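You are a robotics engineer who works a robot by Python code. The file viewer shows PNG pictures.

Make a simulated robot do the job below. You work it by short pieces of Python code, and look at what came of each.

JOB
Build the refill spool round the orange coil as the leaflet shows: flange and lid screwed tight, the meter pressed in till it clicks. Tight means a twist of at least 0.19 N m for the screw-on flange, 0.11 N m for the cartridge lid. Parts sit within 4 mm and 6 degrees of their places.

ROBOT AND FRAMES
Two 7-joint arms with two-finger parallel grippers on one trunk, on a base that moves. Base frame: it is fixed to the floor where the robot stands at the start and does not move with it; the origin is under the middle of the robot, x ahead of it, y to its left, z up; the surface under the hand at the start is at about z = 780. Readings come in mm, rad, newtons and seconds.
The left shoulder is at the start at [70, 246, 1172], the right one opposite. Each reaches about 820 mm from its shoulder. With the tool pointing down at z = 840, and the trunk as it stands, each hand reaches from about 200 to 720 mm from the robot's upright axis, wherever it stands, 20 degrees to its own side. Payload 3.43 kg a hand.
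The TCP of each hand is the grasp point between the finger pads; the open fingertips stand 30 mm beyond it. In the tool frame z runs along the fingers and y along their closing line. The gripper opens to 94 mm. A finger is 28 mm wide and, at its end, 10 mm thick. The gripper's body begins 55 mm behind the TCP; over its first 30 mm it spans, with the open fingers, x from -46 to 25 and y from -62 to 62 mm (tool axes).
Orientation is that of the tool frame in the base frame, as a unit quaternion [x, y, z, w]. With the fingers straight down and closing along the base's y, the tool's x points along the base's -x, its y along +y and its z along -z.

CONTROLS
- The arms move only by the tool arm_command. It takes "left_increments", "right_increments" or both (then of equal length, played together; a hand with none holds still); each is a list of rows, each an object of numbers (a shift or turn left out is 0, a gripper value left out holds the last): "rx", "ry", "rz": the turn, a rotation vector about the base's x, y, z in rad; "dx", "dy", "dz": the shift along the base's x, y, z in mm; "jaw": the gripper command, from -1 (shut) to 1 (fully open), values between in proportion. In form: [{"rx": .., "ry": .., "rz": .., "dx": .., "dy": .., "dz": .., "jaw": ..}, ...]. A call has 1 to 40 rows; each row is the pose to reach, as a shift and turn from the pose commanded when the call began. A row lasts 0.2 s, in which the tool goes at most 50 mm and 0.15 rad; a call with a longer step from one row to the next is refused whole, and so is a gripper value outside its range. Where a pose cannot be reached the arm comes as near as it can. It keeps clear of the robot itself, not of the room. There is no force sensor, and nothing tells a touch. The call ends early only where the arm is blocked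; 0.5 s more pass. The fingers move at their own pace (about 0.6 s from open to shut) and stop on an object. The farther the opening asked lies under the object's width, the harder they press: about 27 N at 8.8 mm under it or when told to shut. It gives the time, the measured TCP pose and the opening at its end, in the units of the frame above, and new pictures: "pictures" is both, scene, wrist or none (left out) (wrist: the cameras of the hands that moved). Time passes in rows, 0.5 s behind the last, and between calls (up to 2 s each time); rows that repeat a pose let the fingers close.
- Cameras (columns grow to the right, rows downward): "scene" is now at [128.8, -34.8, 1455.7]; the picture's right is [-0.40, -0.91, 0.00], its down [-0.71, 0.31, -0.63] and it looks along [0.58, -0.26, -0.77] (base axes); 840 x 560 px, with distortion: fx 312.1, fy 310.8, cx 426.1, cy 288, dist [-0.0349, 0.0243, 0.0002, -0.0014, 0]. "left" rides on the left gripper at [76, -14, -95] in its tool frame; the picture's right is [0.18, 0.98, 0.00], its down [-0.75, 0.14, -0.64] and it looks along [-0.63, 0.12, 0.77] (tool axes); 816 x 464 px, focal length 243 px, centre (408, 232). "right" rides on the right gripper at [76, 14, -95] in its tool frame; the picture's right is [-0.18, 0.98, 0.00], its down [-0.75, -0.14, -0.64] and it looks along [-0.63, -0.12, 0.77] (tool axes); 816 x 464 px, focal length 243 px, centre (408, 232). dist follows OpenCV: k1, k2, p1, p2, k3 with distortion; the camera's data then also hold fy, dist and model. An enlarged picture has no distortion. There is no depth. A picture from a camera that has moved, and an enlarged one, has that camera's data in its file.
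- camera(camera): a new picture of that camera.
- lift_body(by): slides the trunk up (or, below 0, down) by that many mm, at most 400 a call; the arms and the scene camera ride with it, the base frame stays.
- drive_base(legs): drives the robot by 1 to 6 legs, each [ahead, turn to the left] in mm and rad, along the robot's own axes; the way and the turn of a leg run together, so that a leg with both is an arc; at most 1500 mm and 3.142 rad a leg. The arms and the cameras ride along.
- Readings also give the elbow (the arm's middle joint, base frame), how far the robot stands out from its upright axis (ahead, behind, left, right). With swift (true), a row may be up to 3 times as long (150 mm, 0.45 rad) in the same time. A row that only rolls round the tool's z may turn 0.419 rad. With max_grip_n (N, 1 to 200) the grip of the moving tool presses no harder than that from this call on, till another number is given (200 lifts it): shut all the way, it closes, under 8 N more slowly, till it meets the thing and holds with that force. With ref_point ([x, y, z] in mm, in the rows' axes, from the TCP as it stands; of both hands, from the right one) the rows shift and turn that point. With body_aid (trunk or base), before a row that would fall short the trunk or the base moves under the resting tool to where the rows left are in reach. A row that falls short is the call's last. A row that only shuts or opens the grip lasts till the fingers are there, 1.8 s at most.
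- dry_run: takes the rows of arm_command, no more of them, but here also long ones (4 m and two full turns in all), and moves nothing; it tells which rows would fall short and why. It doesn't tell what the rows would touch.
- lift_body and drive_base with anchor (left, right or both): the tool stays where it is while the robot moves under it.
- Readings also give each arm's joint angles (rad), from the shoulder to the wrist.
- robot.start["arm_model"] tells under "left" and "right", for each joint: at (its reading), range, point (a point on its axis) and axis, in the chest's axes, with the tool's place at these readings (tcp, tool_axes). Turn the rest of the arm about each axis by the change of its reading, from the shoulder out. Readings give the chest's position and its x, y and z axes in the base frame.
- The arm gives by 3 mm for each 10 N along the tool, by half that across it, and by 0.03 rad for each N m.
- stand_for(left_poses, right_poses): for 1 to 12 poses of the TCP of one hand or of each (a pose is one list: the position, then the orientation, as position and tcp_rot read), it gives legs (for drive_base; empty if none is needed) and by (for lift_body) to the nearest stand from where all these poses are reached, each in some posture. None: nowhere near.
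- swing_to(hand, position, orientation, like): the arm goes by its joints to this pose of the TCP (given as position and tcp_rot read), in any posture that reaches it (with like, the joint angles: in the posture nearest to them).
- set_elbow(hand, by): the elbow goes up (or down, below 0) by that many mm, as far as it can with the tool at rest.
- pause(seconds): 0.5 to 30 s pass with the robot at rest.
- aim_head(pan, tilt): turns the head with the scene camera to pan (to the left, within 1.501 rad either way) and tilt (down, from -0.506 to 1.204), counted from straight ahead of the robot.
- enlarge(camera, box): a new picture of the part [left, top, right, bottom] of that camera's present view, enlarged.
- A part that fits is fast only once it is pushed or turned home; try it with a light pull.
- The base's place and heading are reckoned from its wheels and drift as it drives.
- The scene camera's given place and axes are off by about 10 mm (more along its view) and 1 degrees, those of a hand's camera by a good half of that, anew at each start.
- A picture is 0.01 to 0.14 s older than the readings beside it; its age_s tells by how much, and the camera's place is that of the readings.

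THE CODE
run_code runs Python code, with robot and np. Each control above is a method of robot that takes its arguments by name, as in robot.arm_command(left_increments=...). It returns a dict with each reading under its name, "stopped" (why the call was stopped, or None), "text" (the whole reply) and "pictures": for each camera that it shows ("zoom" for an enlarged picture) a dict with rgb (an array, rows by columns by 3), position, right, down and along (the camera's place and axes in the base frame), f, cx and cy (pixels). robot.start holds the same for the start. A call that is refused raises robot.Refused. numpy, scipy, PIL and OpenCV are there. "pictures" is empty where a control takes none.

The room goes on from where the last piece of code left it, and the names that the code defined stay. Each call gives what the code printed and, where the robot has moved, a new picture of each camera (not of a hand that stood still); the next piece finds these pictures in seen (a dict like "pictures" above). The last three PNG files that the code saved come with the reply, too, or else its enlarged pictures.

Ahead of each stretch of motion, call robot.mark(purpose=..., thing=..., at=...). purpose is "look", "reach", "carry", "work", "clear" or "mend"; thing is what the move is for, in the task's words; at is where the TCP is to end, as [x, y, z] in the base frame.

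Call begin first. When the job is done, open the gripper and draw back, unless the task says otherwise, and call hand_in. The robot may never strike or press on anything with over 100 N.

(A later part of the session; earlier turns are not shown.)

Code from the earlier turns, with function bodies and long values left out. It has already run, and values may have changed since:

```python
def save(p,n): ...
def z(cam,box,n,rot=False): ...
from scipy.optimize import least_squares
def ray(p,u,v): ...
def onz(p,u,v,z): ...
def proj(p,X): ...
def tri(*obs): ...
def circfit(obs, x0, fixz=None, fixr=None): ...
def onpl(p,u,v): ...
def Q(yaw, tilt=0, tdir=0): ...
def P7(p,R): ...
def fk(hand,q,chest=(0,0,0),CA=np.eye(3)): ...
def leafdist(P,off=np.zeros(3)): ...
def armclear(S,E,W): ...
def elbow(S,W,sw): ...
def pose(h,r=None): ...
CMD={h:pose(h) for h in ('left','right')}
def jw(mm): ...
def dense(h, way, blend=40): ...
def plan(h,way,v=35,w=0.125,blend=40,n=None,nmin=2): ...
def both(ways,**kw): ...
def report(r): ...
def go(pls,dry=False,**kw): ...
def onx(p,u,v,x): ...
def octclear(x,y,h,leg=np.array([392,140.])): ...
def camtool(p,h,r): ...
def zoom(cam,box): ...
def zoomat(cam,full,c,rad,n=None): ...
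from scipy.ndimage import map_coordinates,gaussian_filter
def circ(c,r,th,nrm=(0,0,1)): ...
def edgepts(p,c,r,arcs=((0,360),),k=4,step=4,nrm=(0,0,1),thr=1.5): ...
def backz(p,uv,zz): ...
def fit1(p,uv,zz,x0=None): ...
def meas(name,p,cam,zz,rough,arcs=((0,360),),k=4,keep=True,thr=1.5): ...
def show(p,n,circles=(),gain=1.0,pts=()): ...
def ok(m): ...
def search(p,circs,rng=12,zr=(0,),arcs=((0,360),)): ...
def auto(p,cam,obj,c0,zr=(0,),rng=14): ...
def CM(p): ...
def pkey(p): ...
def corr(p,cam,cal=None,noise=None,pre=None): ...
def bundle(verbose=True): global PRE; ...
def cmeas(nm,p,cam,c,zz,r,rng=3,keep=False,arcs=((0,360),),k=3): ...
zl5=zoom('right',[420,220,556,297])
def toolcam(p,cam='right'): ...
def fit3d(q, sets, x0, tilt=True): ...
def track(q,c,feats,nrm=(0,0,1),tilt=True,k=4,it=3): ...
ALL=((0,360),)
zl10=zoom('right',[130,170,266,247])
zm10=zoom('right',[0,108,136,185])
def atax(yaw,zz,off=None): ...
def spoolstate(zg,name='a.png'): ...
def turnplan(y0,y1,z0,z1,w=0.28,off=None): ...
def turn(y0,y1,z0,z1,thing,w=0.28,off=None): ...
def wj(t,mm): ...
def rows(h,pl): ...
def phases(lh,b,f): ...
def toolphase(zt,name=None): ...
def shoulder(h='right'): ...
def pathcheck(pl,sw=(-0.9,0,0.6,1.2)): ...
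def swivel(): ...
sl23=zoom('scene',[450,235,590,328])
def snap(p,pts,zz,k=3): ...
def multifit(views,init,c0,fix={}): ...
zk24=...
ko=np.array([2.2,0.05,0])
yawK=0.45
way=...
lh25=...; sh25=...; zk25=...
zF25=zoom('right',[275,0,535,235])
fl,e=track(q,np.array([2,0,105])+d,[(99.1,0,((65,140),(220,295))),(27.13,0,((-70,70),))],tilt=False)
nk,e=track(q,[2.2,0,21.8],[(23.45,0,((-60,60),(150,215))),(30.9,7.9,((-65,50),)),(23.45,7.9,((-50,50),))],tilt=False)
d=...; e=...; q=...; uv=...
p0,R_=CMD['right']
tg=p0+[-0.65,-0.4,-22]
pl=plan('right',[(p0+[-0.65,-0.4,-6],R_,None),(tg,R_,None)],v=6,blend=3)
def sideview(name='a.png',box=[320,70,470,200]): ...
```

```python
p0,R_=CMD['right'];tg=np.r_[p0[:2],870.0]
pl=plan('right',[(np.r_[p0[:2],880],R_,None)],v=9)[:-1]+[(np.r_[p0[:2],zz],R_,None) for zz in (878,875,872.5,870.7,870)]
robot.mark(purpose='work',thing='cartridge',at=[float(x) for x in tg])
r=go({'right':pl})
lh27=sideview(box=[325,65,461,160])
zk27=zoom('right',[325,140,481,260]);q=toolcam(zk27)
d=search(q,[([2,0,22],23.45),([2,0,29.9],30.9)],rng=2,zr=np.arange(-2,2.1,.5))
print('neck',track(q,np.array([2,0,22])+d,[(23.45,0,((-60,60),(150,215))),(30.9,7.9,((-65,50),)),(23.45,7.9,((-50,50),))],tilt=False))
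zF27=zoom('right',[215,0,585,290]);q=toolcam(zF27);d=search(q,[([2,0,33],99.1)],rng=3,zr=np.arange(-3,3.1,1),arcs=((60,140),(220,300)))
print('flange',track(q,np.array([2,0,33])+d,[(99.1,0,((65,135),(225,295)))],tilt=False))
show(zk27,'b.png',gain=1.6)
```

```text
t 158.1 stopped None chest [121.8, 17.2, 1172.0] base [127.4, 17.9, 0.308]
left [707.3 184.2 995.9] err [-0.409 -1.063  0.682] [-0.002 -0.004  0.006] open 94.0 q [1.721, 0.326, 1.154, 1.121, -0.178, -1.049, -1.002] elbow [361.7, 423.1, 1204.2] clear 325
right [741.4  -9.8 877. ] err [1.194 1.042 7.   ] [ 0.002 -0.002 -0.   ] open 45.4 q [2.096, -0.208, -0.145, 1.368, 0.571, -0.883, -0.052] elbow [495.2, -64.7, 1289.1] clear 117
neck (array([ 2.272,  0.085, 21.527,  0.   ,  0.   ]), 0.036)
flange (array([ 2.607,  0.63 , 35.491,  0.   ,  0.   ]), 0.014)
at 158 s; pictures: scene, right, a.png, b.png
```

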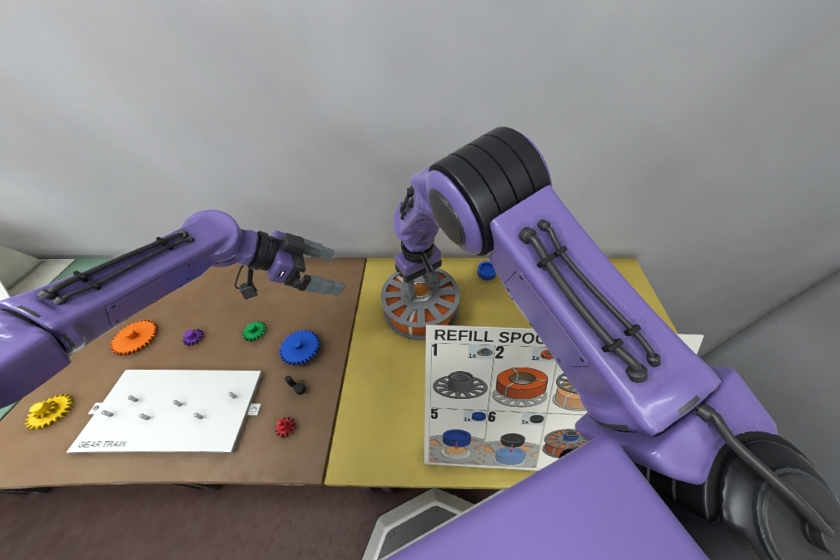

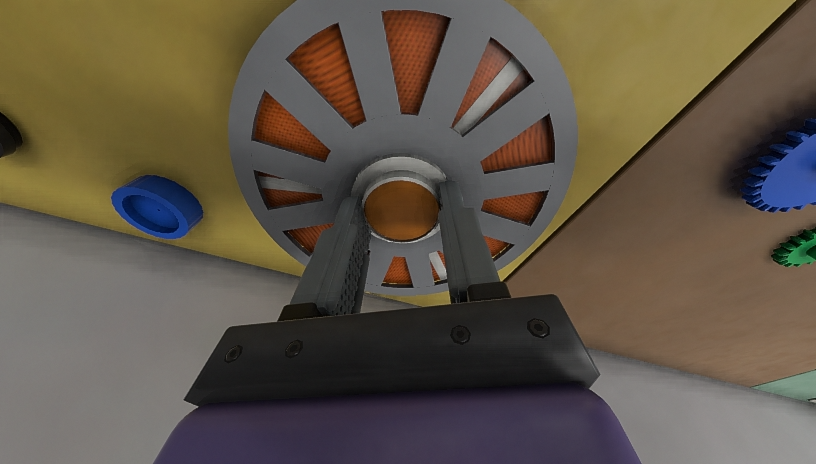

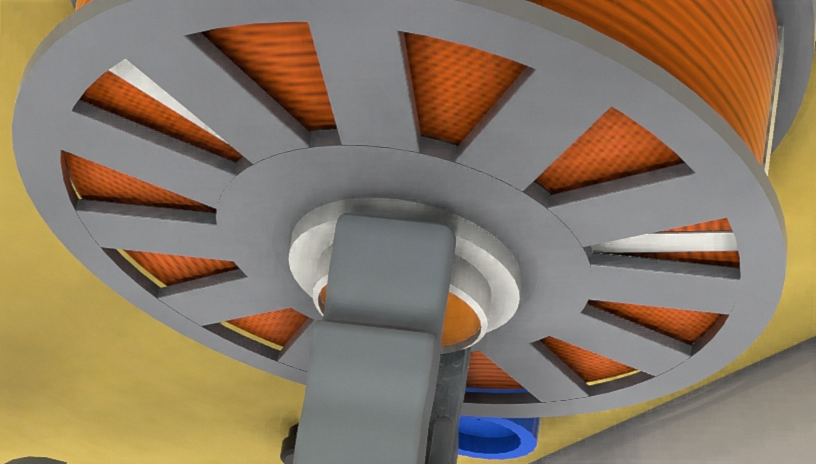

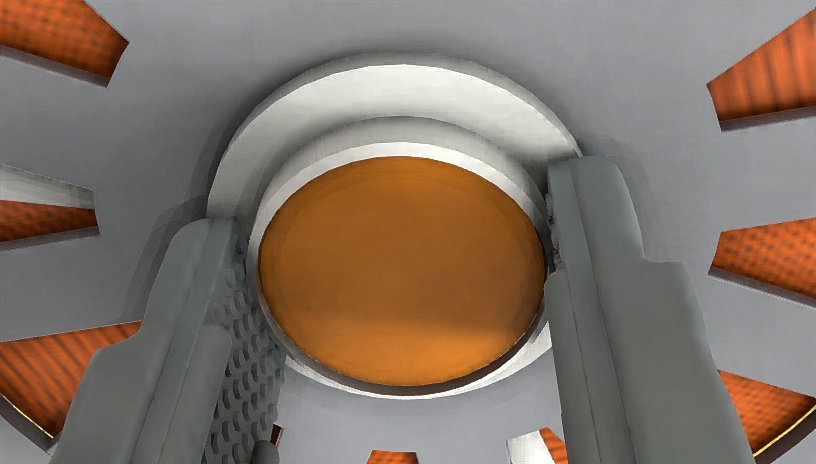

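```python
lh27=zoom('left',[360,85,432,140]);show(lh27,'a.png',gain=1.5)
lw27=zoom('left',[320,60,470,165]);q=corr(lw27,'left');az0=np.degrees(np.arctan2(q['position'][1]+10,q['position'][0]-739))
d=search(q,[([739.5,-10,841.5],50.2),([739.5,-10,841.5],99.1)],rng=3,zr=(-1,0,1))
f_,e=track(q,np.array([739.5,-10,841.5])+d,[(99.1,0,((az0+80,az0+280),)),(99.1,-4,((az0-70,az0+70),))],tilt=False);print('flange',f_[:3],e)
show(q,'b.png',gain=1.5)
def ringprofile(p,cam,c,r,arcs,zs,ch=None):
    q=corr(p,cam) if cam else p;g=gaussian_filter(np.asarray(p['rgb'],float),(.6,.6,0));th=np.radians(np.concatenate([np.arange(a,b,1.) for a,b in arcs]));out=[]
    for zz in zs:
        uv=proj(q,circ(np.array(c)+[0,0,zz],r,th));out.append([map_coordinates(g[...,k],[uv[:,1],uv[:,0]],order=1).mean() for k in range(3)])
    return np.array(out)
zs=np.arange(-3,10,.25)
for arcs in (((az0-45,az0-38),),((az0+38,az0+50),),((az0-5,az0+5),)):
    pr=ringprofile(lh27,'left',f_[:3],30.9,arcs,zs);print(np.c_[zs,pr.mean(1)].round(1)[::2].T)
q=toolcam(zk27);zs=np.arange(27,38,.25);pr=ringprofile(q,None,[2.27,0.08,0],30.9,((-25,25),),zs);print(np.c_[zs,pr.mean(1)].round(1)[::2].T)
q=toolcam(zk24);pr=ringprofile(q,None,[2.19,0.05,0],30.9,((-25,25),),zs);print(np.c_[zs,pr.mean(1)].round(1)[::2].T)
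show(lh25,'c.png',gain=1.5)
```

```text
flange [739.582 -10.474 841.099] 0.083
[[ -3.   -2.5  -2.   -1.5  -1.   -0.5   0.    0.5   1.    1.5   2.    2.5   3.    3.5   4.    4.5   5.    5.5   6.    6.5   7.    7.5   8.    8.5   9.    9.5]
 [ 85.1  83.1  80.2  77.3  73.4  69.7  70.5  85.1  86.7  90.5  94.7  98.6 103.6 107.9 109.3 109.6 115.9 147.3 146.7 144.7 142.2 139.3 137.2 135.3 131.4 126.8]]
[[ -3.   -2.5  -2.   -1.5  -1.   -0.5   0.    0.5   1.    1.5   2.    2.5   3.    3.5   4.    4.5   5.    5.5   6.    6.5   7.    7.5   8.    8.5   9.    9.5]
 [ 84.5  83.8  82.1  80.1  77.1  73.7  69.7  71.4  87.2  88.8  91.3  95.1  98.7 101.8 103.9 106.  106.9 113.5 130.5 130.8 130.3 130.3 129.  128.3 127.6 127.1]]
[[-3.  -2.5 -2.  -1.5 -1.  -0.5  0.   0.5  1.   1.5  2.   2.5  3.   3.5  4.   4.5  5.   5.5  6.   6.5  7.   7.5  8.   8.5  9.   9.5]
 [75.2 73.3 70.8 67.7 62.8 57.  50.9 73.9 77.2 73.2 69.3 63.2 58.1 56.2 54.1 51.4 57.3 69.7 73.  74.9 76.6 78.5 80.  81.9 83.1 83.8]]
[[ 27.   27.5  28.   28.5  29.   29.5  30.   30.5  31.   31.5  32.   32.5  33.   33.5  34.   34.5  35.   35.5  36.   36.5  37.   37.5]
 [140.5 141.  141.  141.5 141.7 110.1  84.1  81.9  80.1  76.9  73.2  69.3  65.9  62.8  59.9  55.9  54.2  56.2  58.9  62.   65.3  68. ]]
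[[ 27.   27.5  28.   28.5  29.   29.5  30.   30.5  31.   31.5  32.   32.5  33.   33.5  34.   34.5  35.   35.5  36.   36.5  37.   37.5]
 [109.5 110.5 111.7 112.7 113.8 107.4  85.6  82.   82.3  82.2  82.3  82.5  82.5  82.5  82.7  79.4  69.6  63.7  54.2  49.8  50.4  51.9]]
at 158 s; pictures: a.png, b.png, c.png
```

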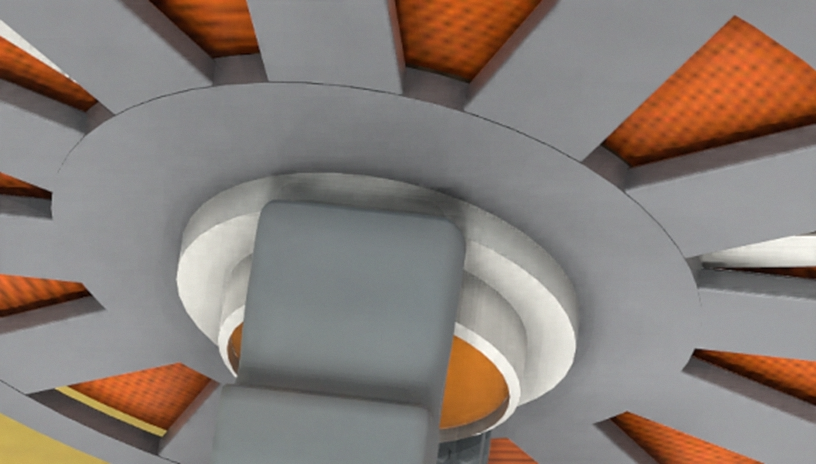

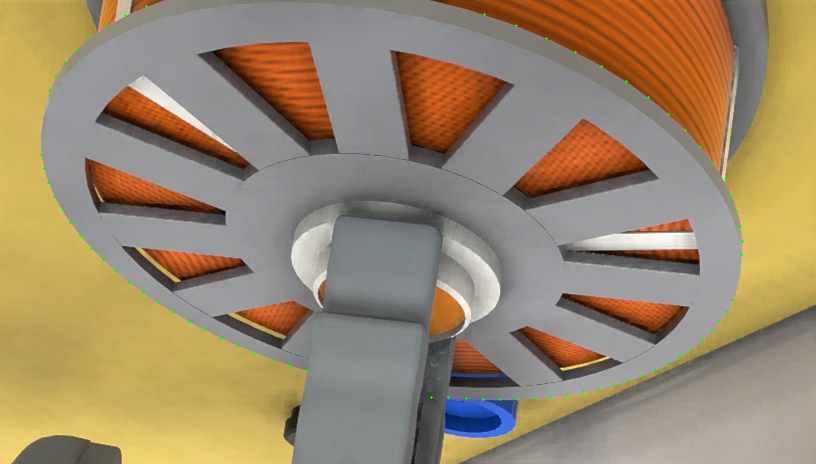

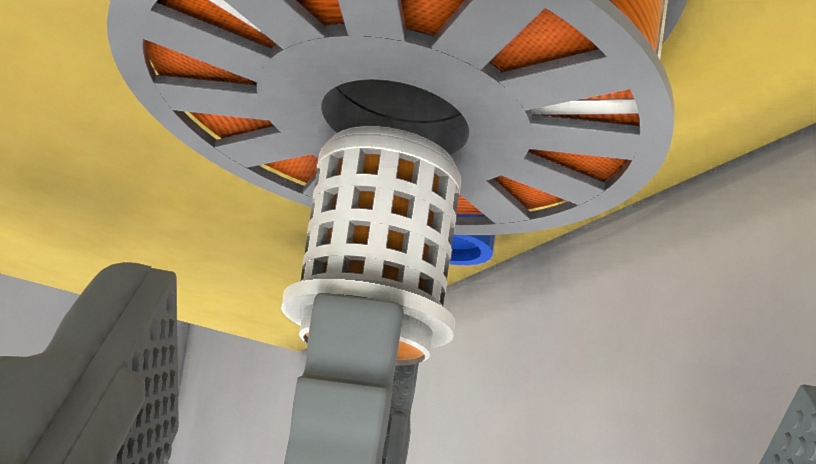

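```python
def winphase(zF,zt):
    q=toolcam(zF);d=search(q,[([2,0,zt],99.1)],rng=3,zr=np.arange(-4,4.1,1),arcs=((60,140),(220,300)))
    c,e=track(q,np.array([2,0,zt])+d,[(99.1,0,((65,135),(225,295)))],tilt=False)
    g=gaussian_filter(np.asarray(zF['rgb'],float),(.7,.7,0));th=np.radians(np.arange(-105,105,.02));ph=0
    for r_ in (64,70,76):
        uv=proj(q,circ(c[:3],r_,th));s=np.stack([map_coordinates(g[...,k],[uv[:,1],uv[:,0]],order=1) for k in range(3)],1)
        ph+=np.sum(((s[:,0]-s[:,2])/(s.sum(1)+1)>0.08)*np.exp(12j*th))
    print('flange in tool',c[:3],'windows phase %.2f'%(np.degrees(np.angle(ph))/12));return c
winphase(zF27,35.5)
p0,R_=CMD['right'];ax0=(p0+R_.apply(ko))[:2]
def atK(yaw,zz): return (np.r_[ax0,zz]-Q(yaw).apply(ko),Q(yaw),None)
pl=[atK(yawK,873),atK(yawK,876.5),atK(yawK-0.03,878.2),atK(yawK-0.08,878.8)]
robot.mark(purpose='work',thing='cartridge',at=[float(x) for x in pl[-1][0]])
r=go({'right':pl})
zF28=zoom('right',[215,0,585,290]);winphase(zF28,35.5)
lh28=zoom('left',[360,85,432,140]);show(lh28,'a.png',gain=1.5)
```

```text
flange in tool [ 2.644  0.639 35.491] windows phase 14.54
t 159.4 stopped None chest [123.2, 17.9, 1172.3] base [127.4, 17.9, 0.308]
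left [708.6 186.2 995.6] err [0.891 0.937 0.382] [-0.    -0.002  0.007] open 94.0 q [1.723, 0.326, 1.154, 1.121, -0.178, -1.051, -1.0] elbow [361.7, 423.1, 1204.2] clear 326
right [739.9  -9.9 879.2] err [-0.372  1.105  0.4  ] [ 0.001 -0.006 -0.002] open 45.4 q [2.108, -0.22, -0.154, 1.382, 0.592, -0.885, 0.019] elbow [493.1, -60.0, 1292.2] clear 119
flange in tool [ 2.174  0.949 37.336] windows phase 9.80
at 159 s; pictures: scene, right, a.png
```

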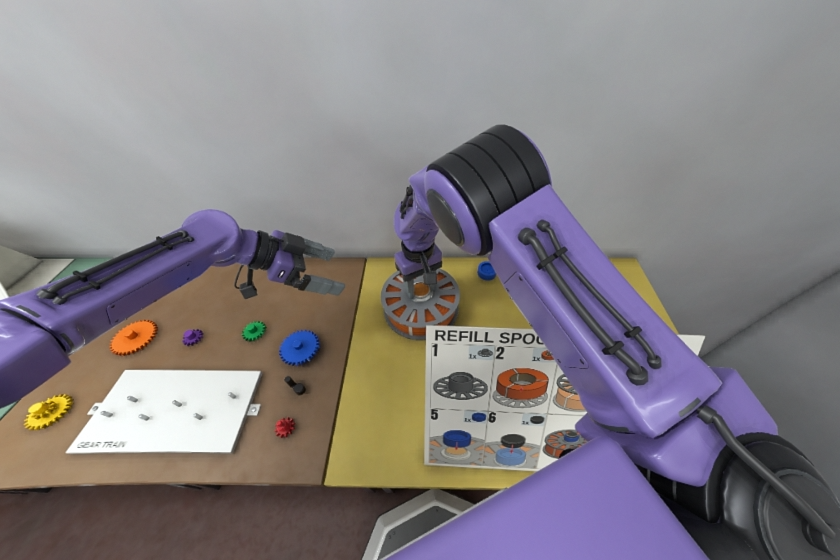

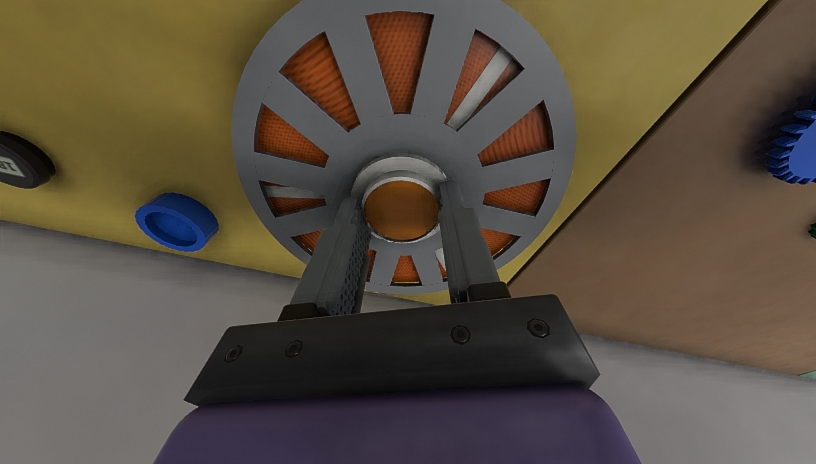

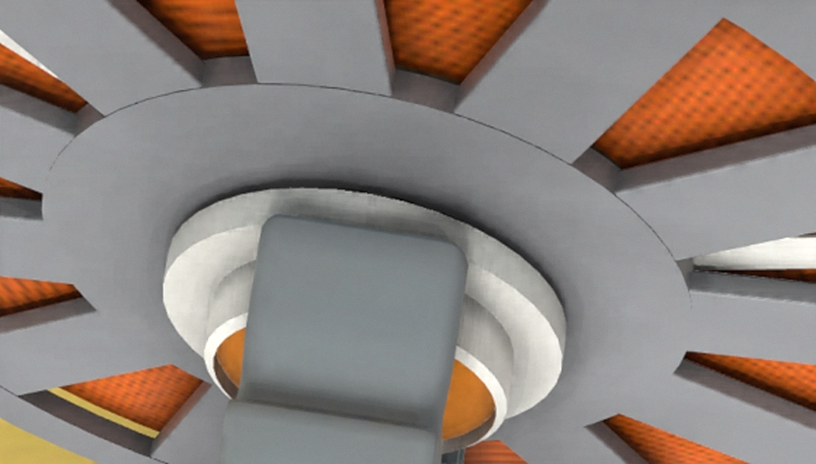

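```python
zl28=zoom('right',[110,180,246,257])
show(zl28,'a.png',gain=2);show(sl23,'b.png',gain=1.5);show(zl5,'c.png',gain=2)
```

```text
at 159 s; pictures: a.png, b.png, c.png
```

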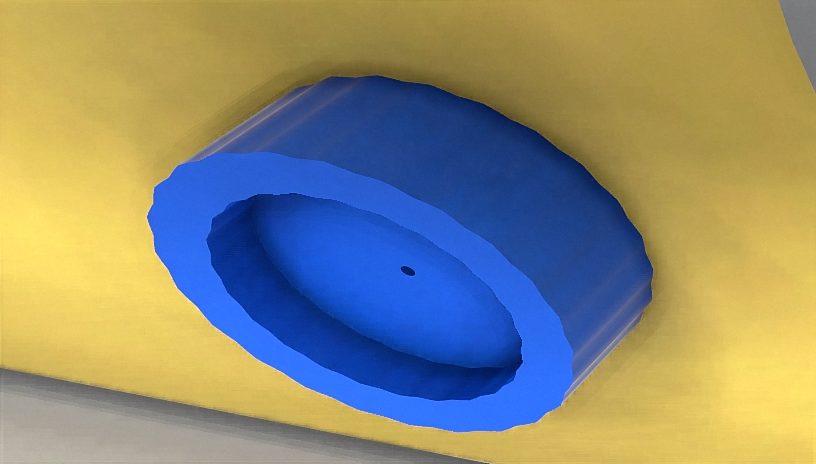

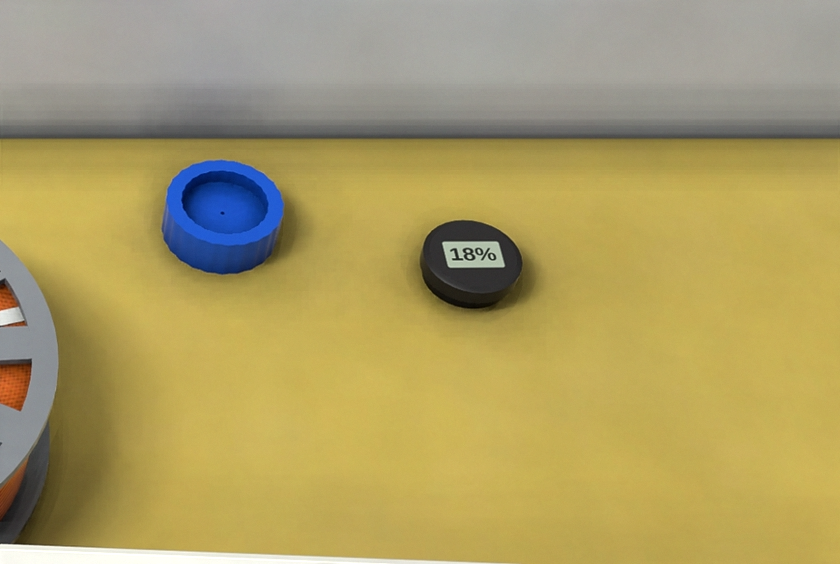

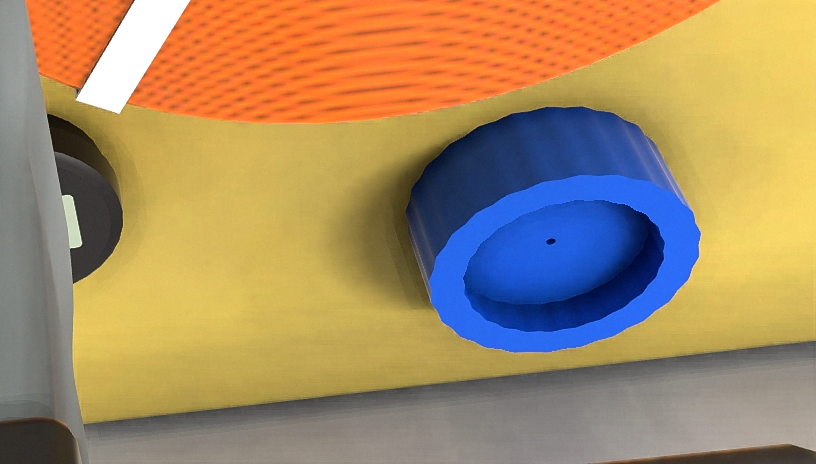

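```python
qa,qb,qc,qd=corr(zl28,'right'),corr(sl23,'scene'),corr(zl5,'right'),corr(zl10,'right')
print('hole',tri((qa,408,271),(qb,222,213),(qc,551,241),(qd,370,258)))
A=lambda l:np.array(l,float)
V=[('top',qa,A([(148,215),(178,167),(260,153),(360,178),(470,238),(545,300),(573,365),(548,418),(480,432),(380,412),(270,360),(185,290)])),
   ('rec',qa,A([(207,240),(235,202),(295,193),(380,218),(460,268),(522,345),(505,388),(450,400),(370,380),(280,330)])),
   ('bot',qa,A([(335,77),(380,76),(480,102),(570,155),(635,230),(653,280)])),
   ('top',qc,A([(429,285),(450,238),(500,197),(580,176),(655,185),(700,232),(680,285),(610,335),(530,352),(455,332)])),
   ('rec',qc,A([(464,280),(490,235),(550,205),(610,201),(655,222),(664,248),(635,295),(570,327),(520,330),(478,310)])),
   ('bot',qc,A([(406,212),(425,168),(480,126),(550,107),(610,112),(645,135)])),
   ('top',qb,A([(166,200),(180,172),(218,160),(262,172),(284,203),(270,234),(230,246),(185,232)]))]
xl=multifit(V,{'top':(802,27.5),'rec':(802,20),'bot':(780,27.5)},[832,-212])
print('edge',onz(qa,0,368,780),onz(qa,490,463,780),onz(qc,90,424,780),onz(qc,810,341,780),onz(qb,400,138,780))
qm=corr(zm10,'right')
print('meter disp corners',tri((qm,243,237),(qb,445,267)),tri((qm,306,338),(qb,443,242)),tri((qm,2,177),(qb,505,267)),tri((qm,78,285),(qb,498,241)))
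Vm=[('face',qm,A([(0,110),(100,135),(230,212),(320,295),(355,365),(325,394),(240,378),(100,315)])),('edge',qm,A([(0,84),(100,108),(250,195),(345,285),(388,370),(345,407),(240,388),(100,325),(0,255)])),
    ('edge',qb,A([(421,258),(432,232),(465,220),(503,232),(523,262),(510,286),(477,293),(440,282)]))]
xm=multifit(Vm,{'face':(795,19),'edge':(794,22)},[786,-320])
```

```text
hole (array([ 837.418, -212.938,  792.024]), [0.9, 0.6, 0.2, 0.8])
centre [ 838.199 -212.986] med res 0.219
   top [799.311  27.976]
   rec [799.421  20.573]
   bot [777.821  27.538]
edge [ 886.29  -306.152  780.   ] [ 896.19  -228.614  780.   ] [ 885.228 -328.306  780.   ] [ 908.105 -152.512  780.   ] [ 887.535 -318.309  780.   ]
meter disp corners (array([ 785.019, -304.52 ,  799.285]), [0.3, 0.3]) (array([ 801.447, -309.198,  797.62 ]), [0.3, 0.3]) (array([ 783.24 , -333.12 ,  797.247]), [0.2, 0.2]) (array([ 798.629, -334.847,  797.763]), [0.4, 0.4])
centre [ 792.23  -321.139] med res 0.244
   face [796.487  19.609]
   edge [796.628  22.649]
at 159 s; pictures: none, as the robot has not moved
```

```python
yk=yawK-0.08
pl=[atK(yk,877),atK(yk,876),wj(atK(yk,876),68),wj(atK(yk,882),68),wj(atK(yk,895),68),wj(atK(yk,905),68)]
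robot.mark(purpose='clear',thing='cartridge',at=[float(x) for x in pl[-1][0]])
r=go({'right':pl})
zk29=zoom('right',[335,135,471,235]);zF29=zoom('right',[255,0,555,275]);lh29=zoom('left',[360,85,432,140])
yawL=-0.125;tg=np.array([830.,-213.5,858])
pl=plan('right',[((800,-175,905),Q(-0.08),72),(tg,Q(yawL),72)],v=28,blend=40);pathcheck(pl)
if ok({'right':pl}):
    robot.mark(purpose='reach',thing='cartridge lid',at=[float(x) for x in tg])
    r=go({'right':pl});print('swivel',swivel())
    zl30=zoom('right',[340,135,476,235]);show(zl30,'a.png',gain=2)
    L30=robot.camera(camera='left')['pictures']['left'];lw30=zoom('left',[330,110,560,330]);show(lw30,'b.png',gain=1.4)
    show(zk29,'c.png',gain=1.6)
```

```text
t 161.3 stopped None chest [122.8, 17.9, 1172.3] base [127.4, 17.9, 0.308]
left [708.3 186.1 995.6] err [0.591 0.837 0.382] [-0.    -0.002  0.007] open 94.0 q [1.721, 0.326, 1.154, 1.121, -0.176, -1.051, -1.0] elbow [361.7, 423.1, 1204.2] clear 326
right [739.   -9.8 905.9] err [-1.272  1.205  0.9  ] [ 0.001 -0.006 -0.002] open 67.8 q [2.175, -0.22, -0.147, 1.412, 0.592, -0.925, 0.04] elbow [484.0, -60.6, 1307.5] clear 133
rows 11 hand gap 129 arm gaps [ 73. 101.  88.  49.] reach 516..579
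t 164.0 stopped None chest [123.0, 17.8, 1172.4] base [127.4, 17.9, 0.308]
left [708.6 186.  995.6] err [0.891 0.737 0.382] [-0.    -0.002  0.007] open 94.0 q [1.723, 0.326, 1.154, 1.121, -0.178, -1.051, -1.0] elbow [361.7, 423.1, 1204.2] clear 326
right [ 829.9 -212.6  858.4] err [-0.1  0.9  0.4] [0.    0.004 0.003] open 71.3 q [1.873, 0.19, -0.337, 0.984, 0.628, -1.08, 0.234] elbow [550.7, -169.9, 1227.8] clear 100
swivel -0.2719813808028031
at 164 s; pictures: scene, right, a.png, b.png, c.png
```

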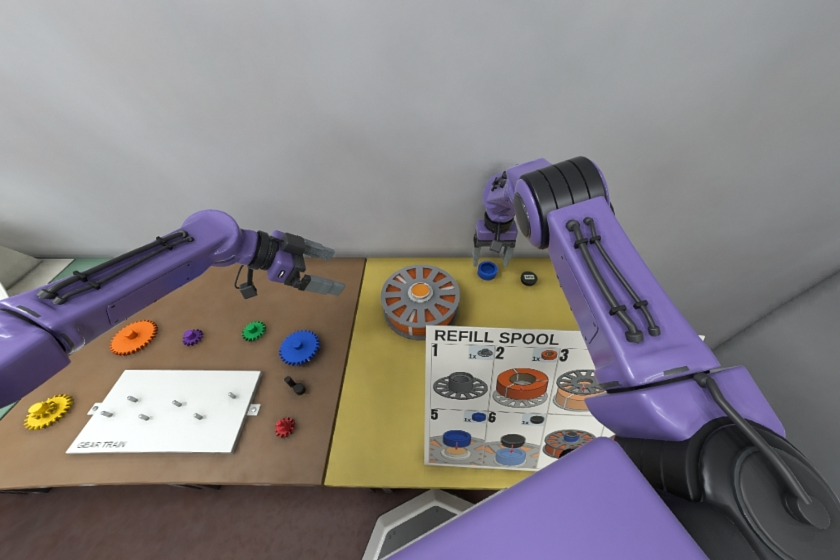

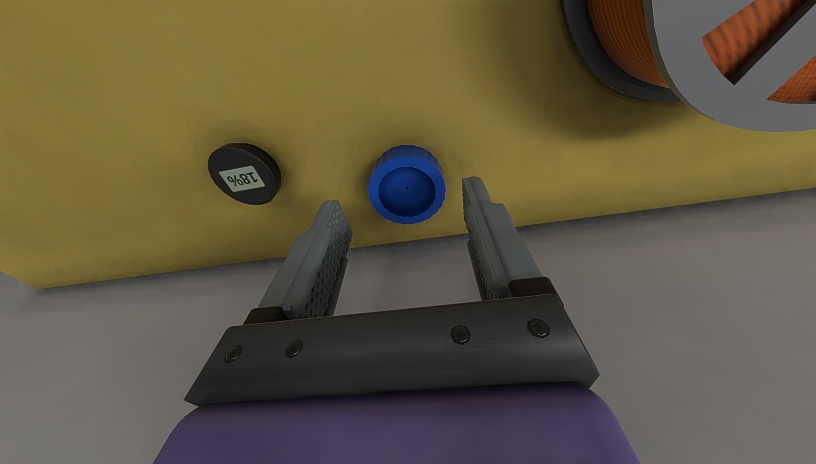

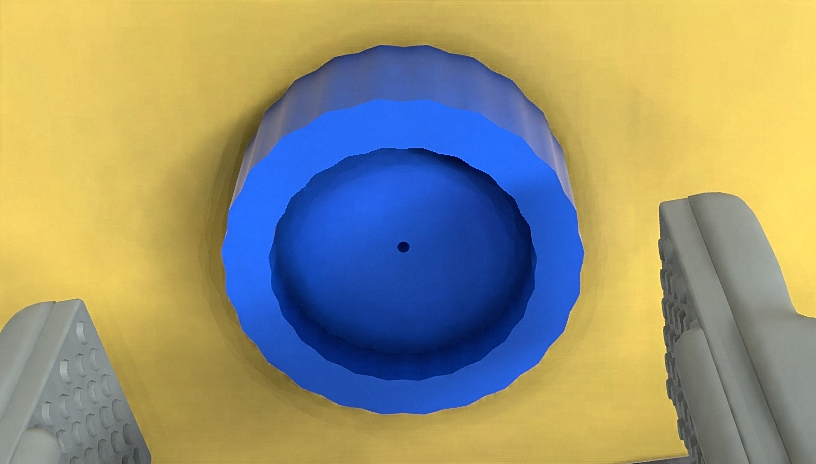

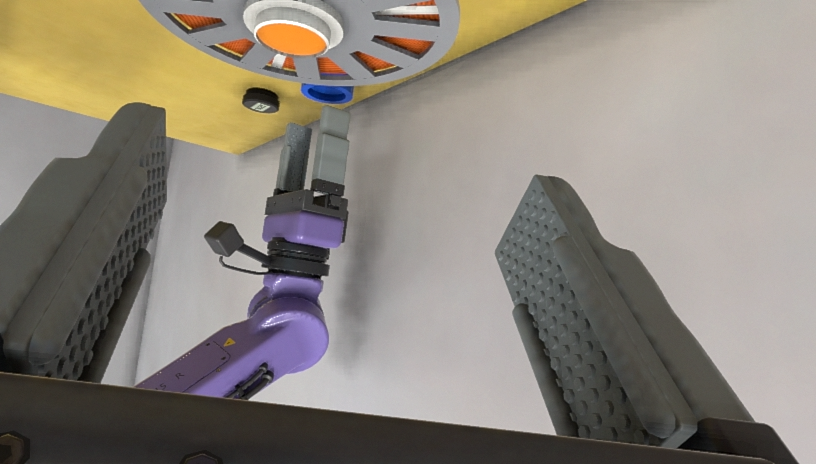

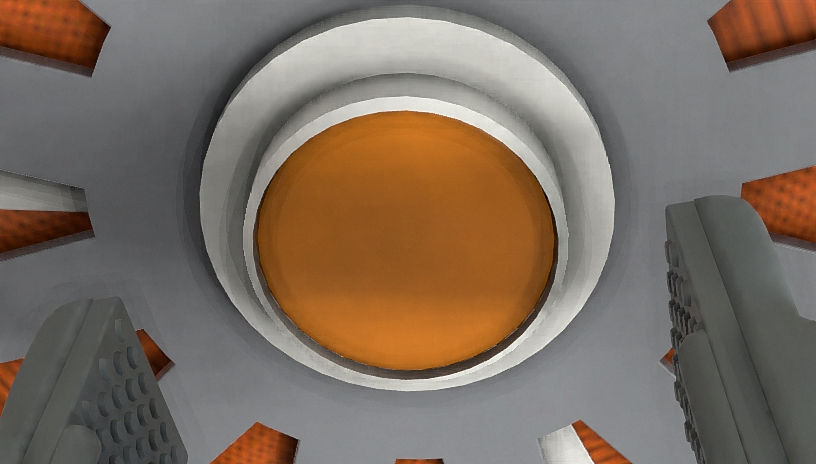

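```python
R30=seen['right'];zm30=zoom('right',[180,130,316,215])
qt=toolcam(zl30)
V=[('top',qt,snap(qt,A([(222,250),(240,185),(310,120),(400,99),(490,117),(560,180),(584,250),(560,335),(490,395),(410,413),(320,392),(250,335)]),57,k=4)),
   ('rec',qt,snap(qt,A([(270,260),(290,203),(340,163),(405,148),(470,165),(520,208),(537,262),(510,335),(460,370),(405,380),(345,368),(292,325)]),57,k=4)),
   ('bot',qt,snap(qt,A([(268,108),(305,72),(355,51),(405,45),(455,52),(505,75),(540,110)]),78,k=4))]
xl=multifit(V,{'top':(57,27.7),'rec':(57,20.5),'bot':(78.4,27.7)},[-8,0],fix={'bot':78.4})
print('hole',[onz(qt,403.5,246.5,zz) for zz in (63,64,65,66)])
show(zm30,'a.png',gain=2.2)
# the wrist's bulge toward the wall, from the left camera
ql=corr(lw30,'left');tp,Rr=pose('right')
for uv in [(329,335),(349,215),(329,265)]:
    o,d=ray(ql,*uv);n_=Rr.apply([0,1,0]);X=o+d*((tp-o)@n_)/(d@n_);print(Rr.inv().apply(X-tp))
```

```text
centre [-6.431  1.012] med res 0.111
   top [57.798 27.678]
   rec [57.761 20.519]
   bot [78.4   27.687]
hole [array([-4.922,  1.446, 63.   ]), array([-5.477,  1.327, 64.   ]), array([-6.032,  1.207, 65.   ]), array([-6.586,  1.087, 66.   ])]
[ -48.53     0.    -195.184]
[-53.334   0.    -63.247]
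[ -36.93     0.    -120.776]
at 164 s; pictures: a.png
```

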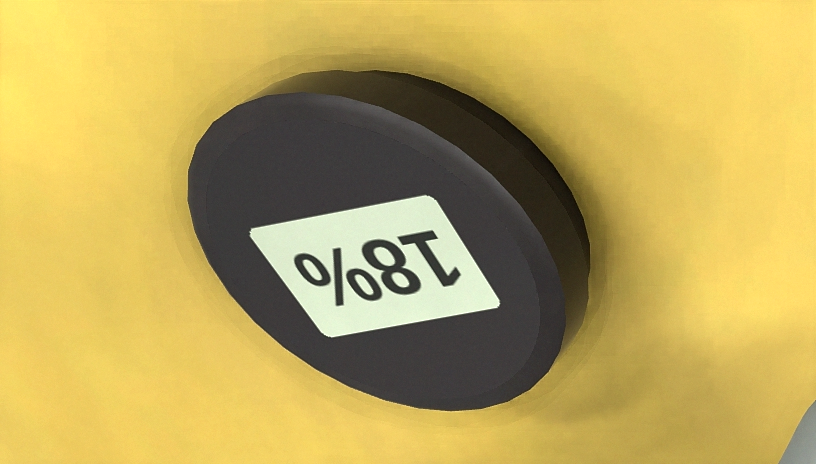

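```python
p0,R_=CMD['right']
g=p0+R_.apply([-6.43,1.01-0.15,43.2])
pl=plan('right',[(g+[0,0,20],R_,68),(g,R_,68)],v=14,blend=10)
pl+=[(g,R_,jw(68)),(g,R_,-1.0)]
if ok({'right':pl}):
    robot.mark(purpose='reach',thing='cartridge lid',at=[float(x) for x in g])
    r=go({'right':pl})
    zl31=zoom('right',[325,155,481,275]);q=toolcam(zl31)
    LIDF=[(20.52,0,ALL),(27.68,0,((-55,55),(150,210))),(27.68,20.6,((-45,45),))]
    d=search(q,[([0,0,14.6],20.52),([0,0,14.6],27.68)],rng=2.25,zr=np.arange(-2,2.1,.5))
    print('lid in tool',track(q,np.array([0,0,14.6])+d,LIDF,k=5));show(q,'a.png',gain=2)
```

```text
t 166.5 stopped None chest [122.9, 17.9, 1172.4] base [127.4, 17.9, 0.308]
left [708.4 186.1 995.6] err [0.691 0.837 0.382] [-0.    -0.002  0.007] open 94.0 q [1.723, 0.326, 1.154, 1.121, -0.178, -1.051, -1.0] elbow [361.7, 423.1, 1204.2] clear 326
right [ 836.5 -212.4  814.8] err [0.013 1.048 0.   ] [0.    0.004 0.005] open 55.3 q [1.714, 0.218, -0.305, 0.82, 0.634, -1.084, 0.255] elbow [555.9, -177.5, 1183.2] clear 69
lid in tool (array([ 0.46 ,  0.094, 13.498,  0.001,  0.   ]), 0.111)
at 167 s; pictures: scene, right, a.png
```

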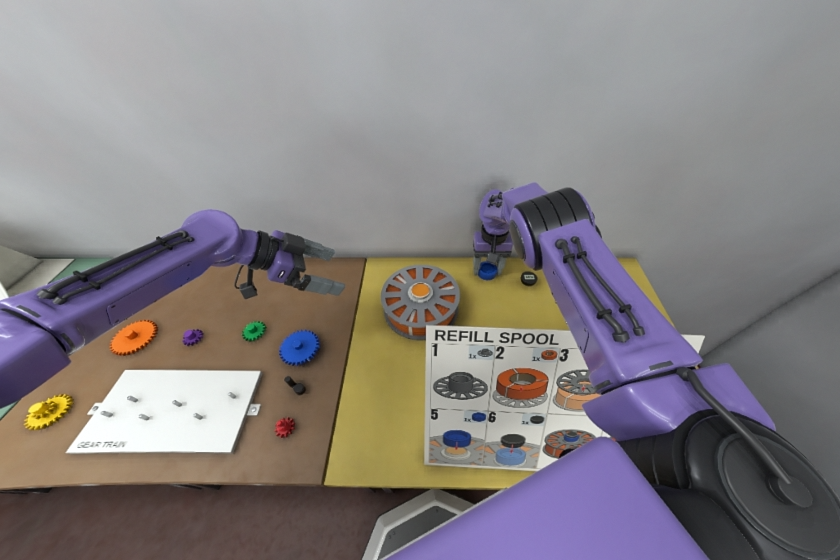

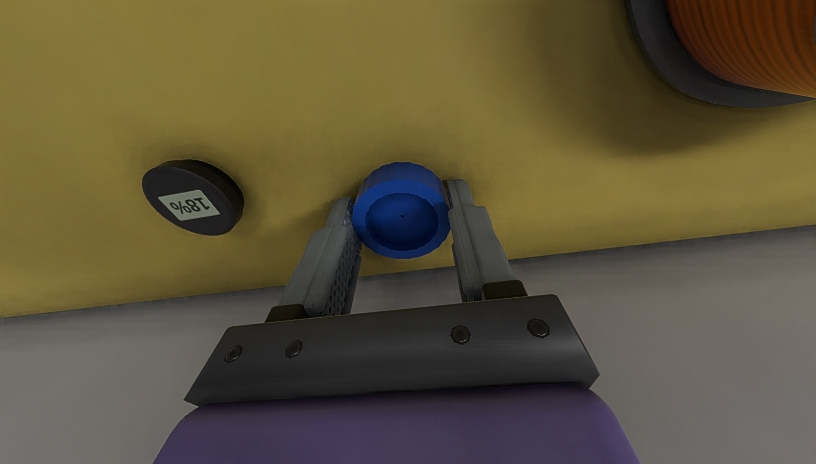

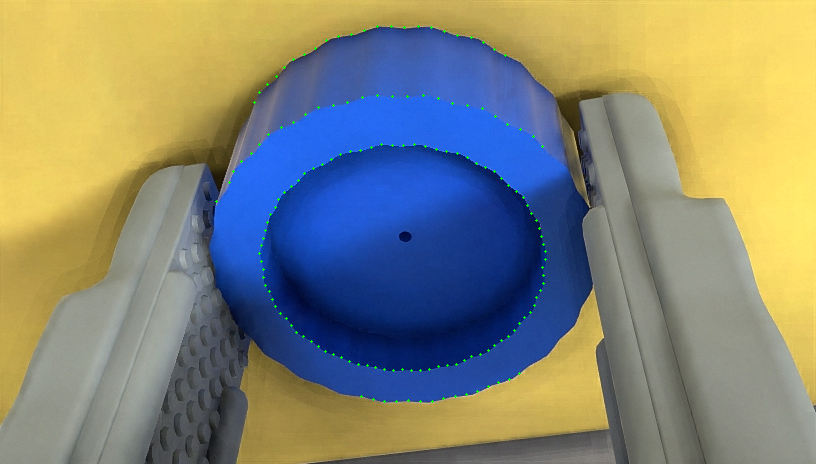

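```python
zm31=zoom('right',[125,150,261,240])
q=toolcam(zk29);d=search(q,[([2,0,51],23.45),([2,0,58.9],30.9)],rng=3,zr=np.arange(-2,2.1,.5))
nk,e=track(q,np.array([2,0,51])+d,[(23.45,0,((-60,60),(100,260))),(30.9,7.9,ALL),(23.45,7.9,((-50,50),))],tilt=False);print('neck',nk)
q=toolcam(zF29);d=search(q,[([2,0,64],99.1)],rng=3,zr=np.arange(-3,3.1,1),arcs=((60,140),(220,300)))
fl,e=track(q,np.array([2,0,64])+d,[(99.1,0,((65,135),(225,295)))],tilt=False);print('flange',fl)
print('neck in base',np.array([739.0,-9.8,905.9])+Q(yk).apply(nk[:3]))
lo=np.array([0.46,0.09,0]);AX=np.array([738.5,-11.3])
p0,R_=CMD['right']
pl=plan('right',[(p0+[-10,4,75],Q(0.0),None),((752,-45,912),Q(1.5),None),atax(2.0,906,lo)],v=30,w=0.14,blend=45)
pl=pl[:-1]+[atax(2.0+1.65*a,906-9*a,lo) for a in (0.02,0.16,0.38,0.62,0.84,0.96,1.0)]
pathcheck(pl)
if ok({'right':pl}):
    robot.mark(purpose='carry',thing='cartridge lid',at=[float(x) for x in pl[-1][0]])
    try:
        r=go({'right':pl});print('swivel',swivel())
    except robot.Refused as e: print(e)
show(zm31,'a.png',gain=2.5)
```

```text
neck [ 1.883 -0.218 50.03   0.     0.   ]
flange [ 1.702  0.241 63.368  0.     0.   ]
neck in base [737.323 -10.684 855.87 ]
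rows 25 hand gap 155 arm gaps [50. 77. 65. 31.] reach 514..593
row 21 steps farther than a row can; nothing moved
at 167 s; pictures: scene, a.png
```

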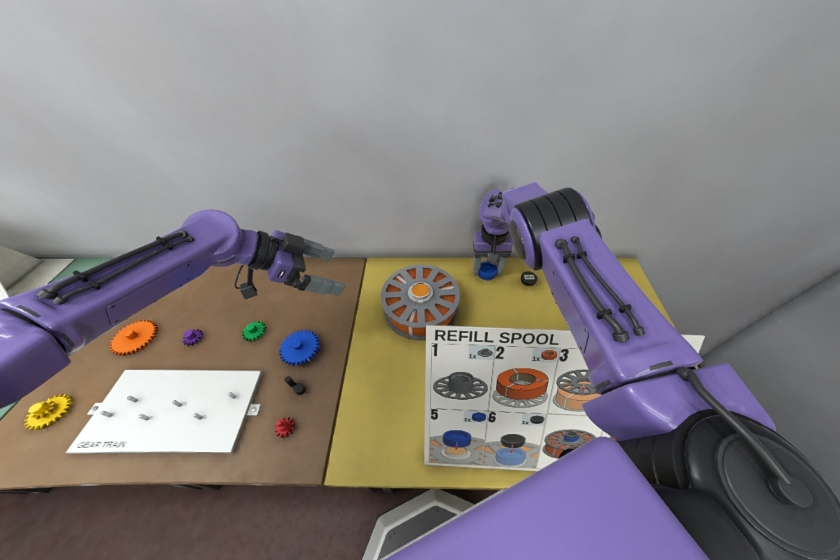

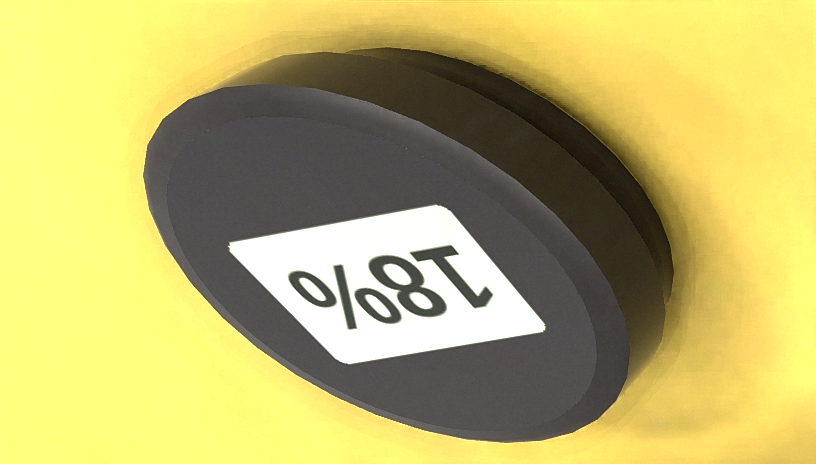

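```python
AX=np.array([738.0,-11.4])
pl=plan('right',[(p0+[-10,4,75],Q(0.0),None),((752,-45,910),Q(1.5),None),atax(2.0,901,lo)],v=30,w=0.14,blend=45)
pl=pl[:-1]+[atax(2.0+1.65*a,901-3*a,lo) for a in (0.02,0.16,0.38,0.62,0.84,0.96,1.0)]
if ok({'right':pl}):
    robot.mark(purpose='carry',thing='cartridge lid',at=[float(x) for x in pl[-1][0]])
    try:
        r=go({'right':pl});print('swivel',swivel())
        zl32=zoom('right',[325,125,481,275]);zF32=zoom('right',[235,0,575,280]);lh32=zoom('left',[350,85,440,165]);sh32=zoom('scene',[385,255,455,315])
        show(zl32,'a.png',gain=1.8);show(lh32,'b.png',gain=1.5);show(sh32,'c.png',gain=1.5)
    except robot.Refused as e: print(e)
```

```text
t 172.2 stopped None chest [123.0, 17.9, 1172.3] base [127.4, 17.9, 0.308]
left [708.5 186.1 995.6] err [0.791 0.837 0.382] [-0.    -0.002  0.007] open 94.0 q [1.723, 0.326, 1.154, 1.121, -0.178, -1.051, -1.0] elbow [361.7, 423.1, 1204.2] clear 326
right [738.3 -12.5 899.1] err [ 0.746 -0.955  1.1  ] [ 0.004  0.001 -0.001] open 55.3 q [2.089, 0.302, 0.428, 1.412, -0.431, -1.012, -2.604] elbow [536.2, -186.6, 1286.4] clear 135
swivel 0.5250778064512042
at 172 s; pictures: scene, right, a.png, b.png, c.png
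```

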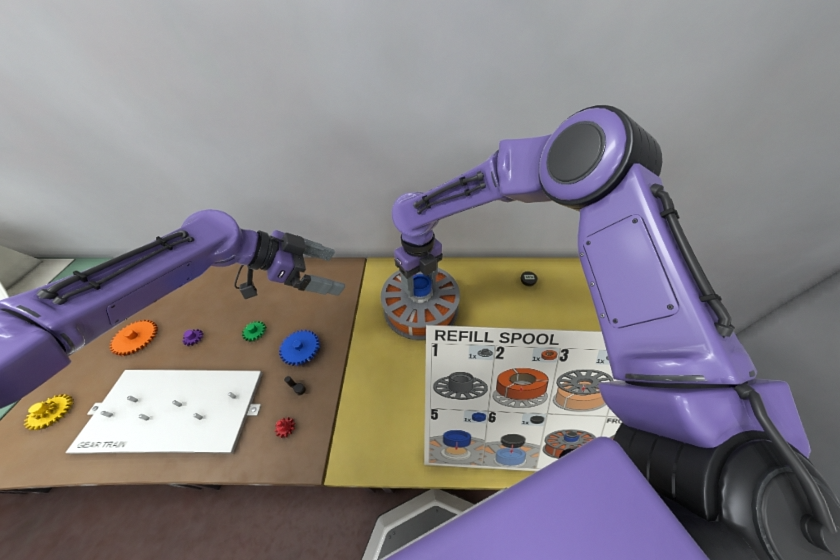

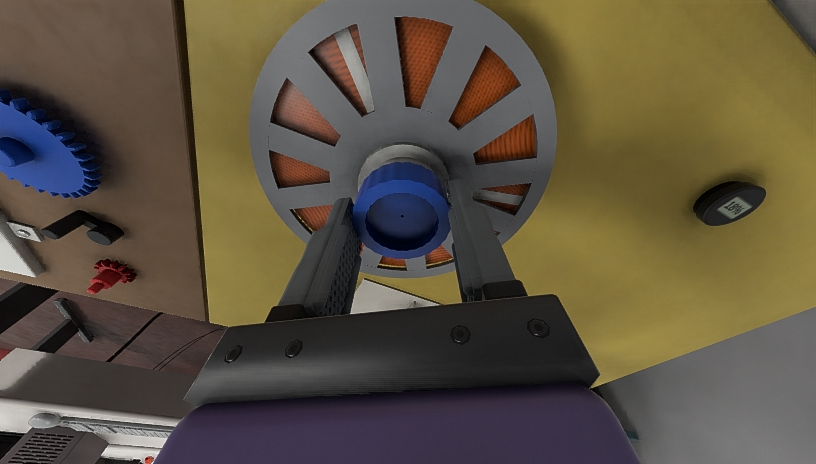

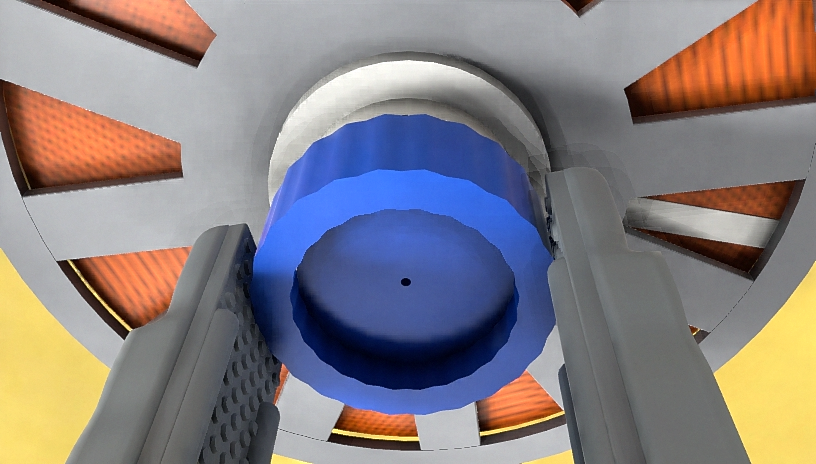

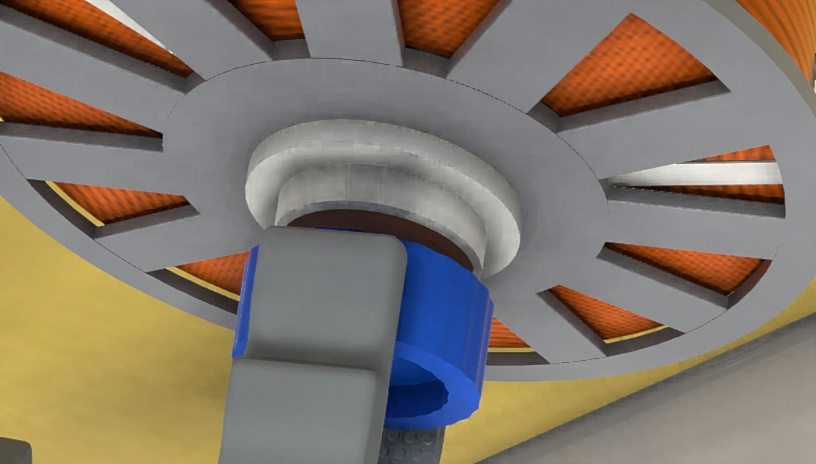

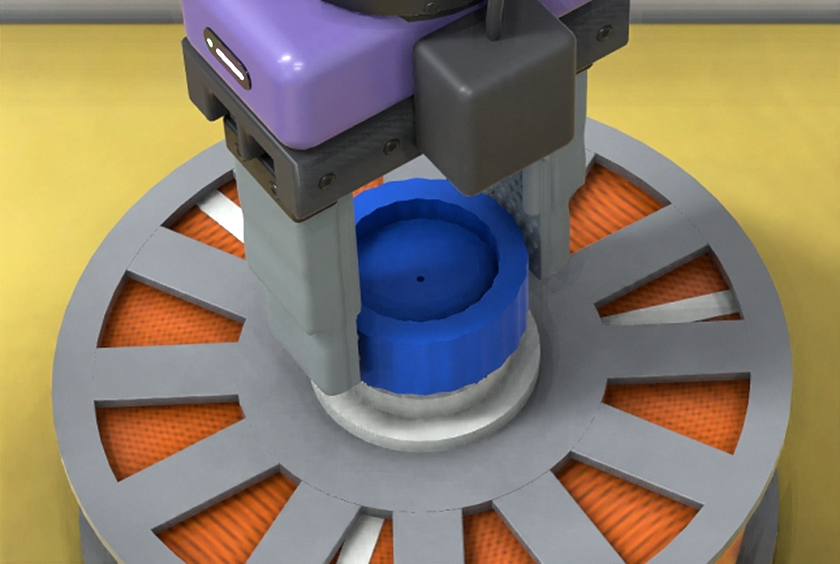

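```python
def lidstate(zt=None,name='a.png',collar=True):
    zl=zoom('right',[325,125,481,275]);zF=zoom('right',[215,0,585,290]);q=toolcam(zl)
    d=search(q,[([0.4,0,13.5],20.52),([0.4,0,13.5],27.68)],rng=1.5,zr=np.arange(-3,3.1,.5))
    l,e=track(q,np.array([0.4,0,13.5])+d,LIDF,k=5);o=q['_ov'];print('lid in tool',l,e)
    c=winphase(zF,zt)
    k_=None
    if collar:
        uv=edgepts(q,c[:3]-[0,0,5.35],30.9,((-65,50),),k=5,step=2);P=backz(q,uv,c[2]-5.35)[:,:2]
        k_=least_squares(lambda x:np.linalg.norm(P-x,axis=1)-30.9,c[:2],loss='cauchy',f_scale=.15).x;print('collar in tool',k_);o=o+[uv]
    print('lid top above flange %.2f'%(c[2]-l[2]))
    q['_ov']=o;show(q,name,gain=1.8);return l,c,k_,zl
l32,c32,k32,_=lidstate(57)
```

```text
lid in tool [ 0.439  0.071 13.589  0.001 -0.   ] 0.12
flange in tool [ 1.087 -0.234 56.475] windows phase -12.02
collar in tool [0.769 0.229]
lid top above flange 42.89
at 172 s; pictures: a.png
```

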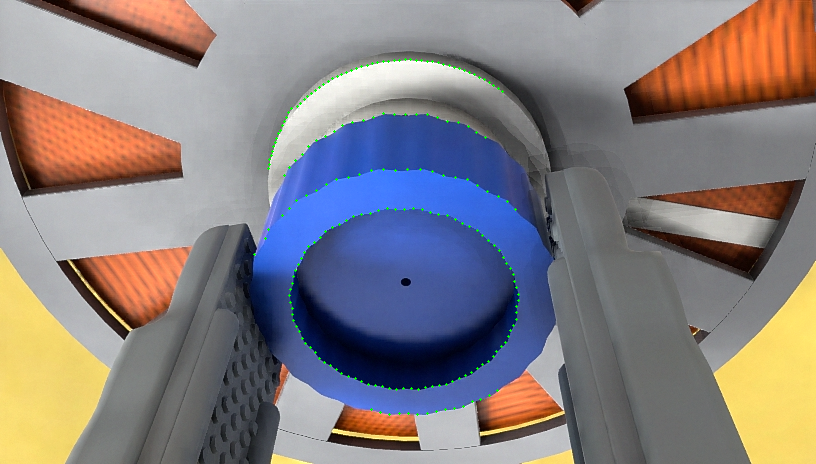

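```python
AX=AX+Q(3.65).apply([0.33,0.16,0])[:2]
pl=[atax(3.65,zz,lo) for zz in (896.5,893,889.5,886.5,884,882.3,881.5)]
robot.mark(purpose='carry',thing='cartridge lid',at=[float(x) for x in pl[-1][0]])
r=go({'right':pl})
l33,c33,k33,_=lidstate(43)
lh33=zoom('left',[350,85,440,165]);show(lh33,'b.png',gain=1.5)
```

```text
t 173.7 stopped None chest [121.5, 18.7, 1172.0] base [127.4, 17.9, 0.308]
left [707.7 185.  996.4] err [-0.009 -0.263  1.182] [ 0.    -0.003  0.004] open 94.0 q [1.721, 0.326, 1.154, 1.121, -0.178, -1.049, -1.0] elbow [361.7, 423.1, 1204.2] clear 326
right [737.1 -12.1 885.6] err [-0.821 -0.576  4.1  ] [ 0.002  0.001 -0.001] open 55.3 q [2.058, 0.295, 0.424, 1.396, -0.442, -0.991, -2.609] elbow [533.6, -181.8, 1279.8] clear 131
lid in tool [ 0.478  0.076 13.535  0.002  0.001] 0.119
flange in tool [ 1.317 -0.182 44.741] windows phase -11.99
collar in tool [ 0.384 -0.088]
lid top above flange 31.21
at 174 s; pictures: scene, right, a.png, b.png
```

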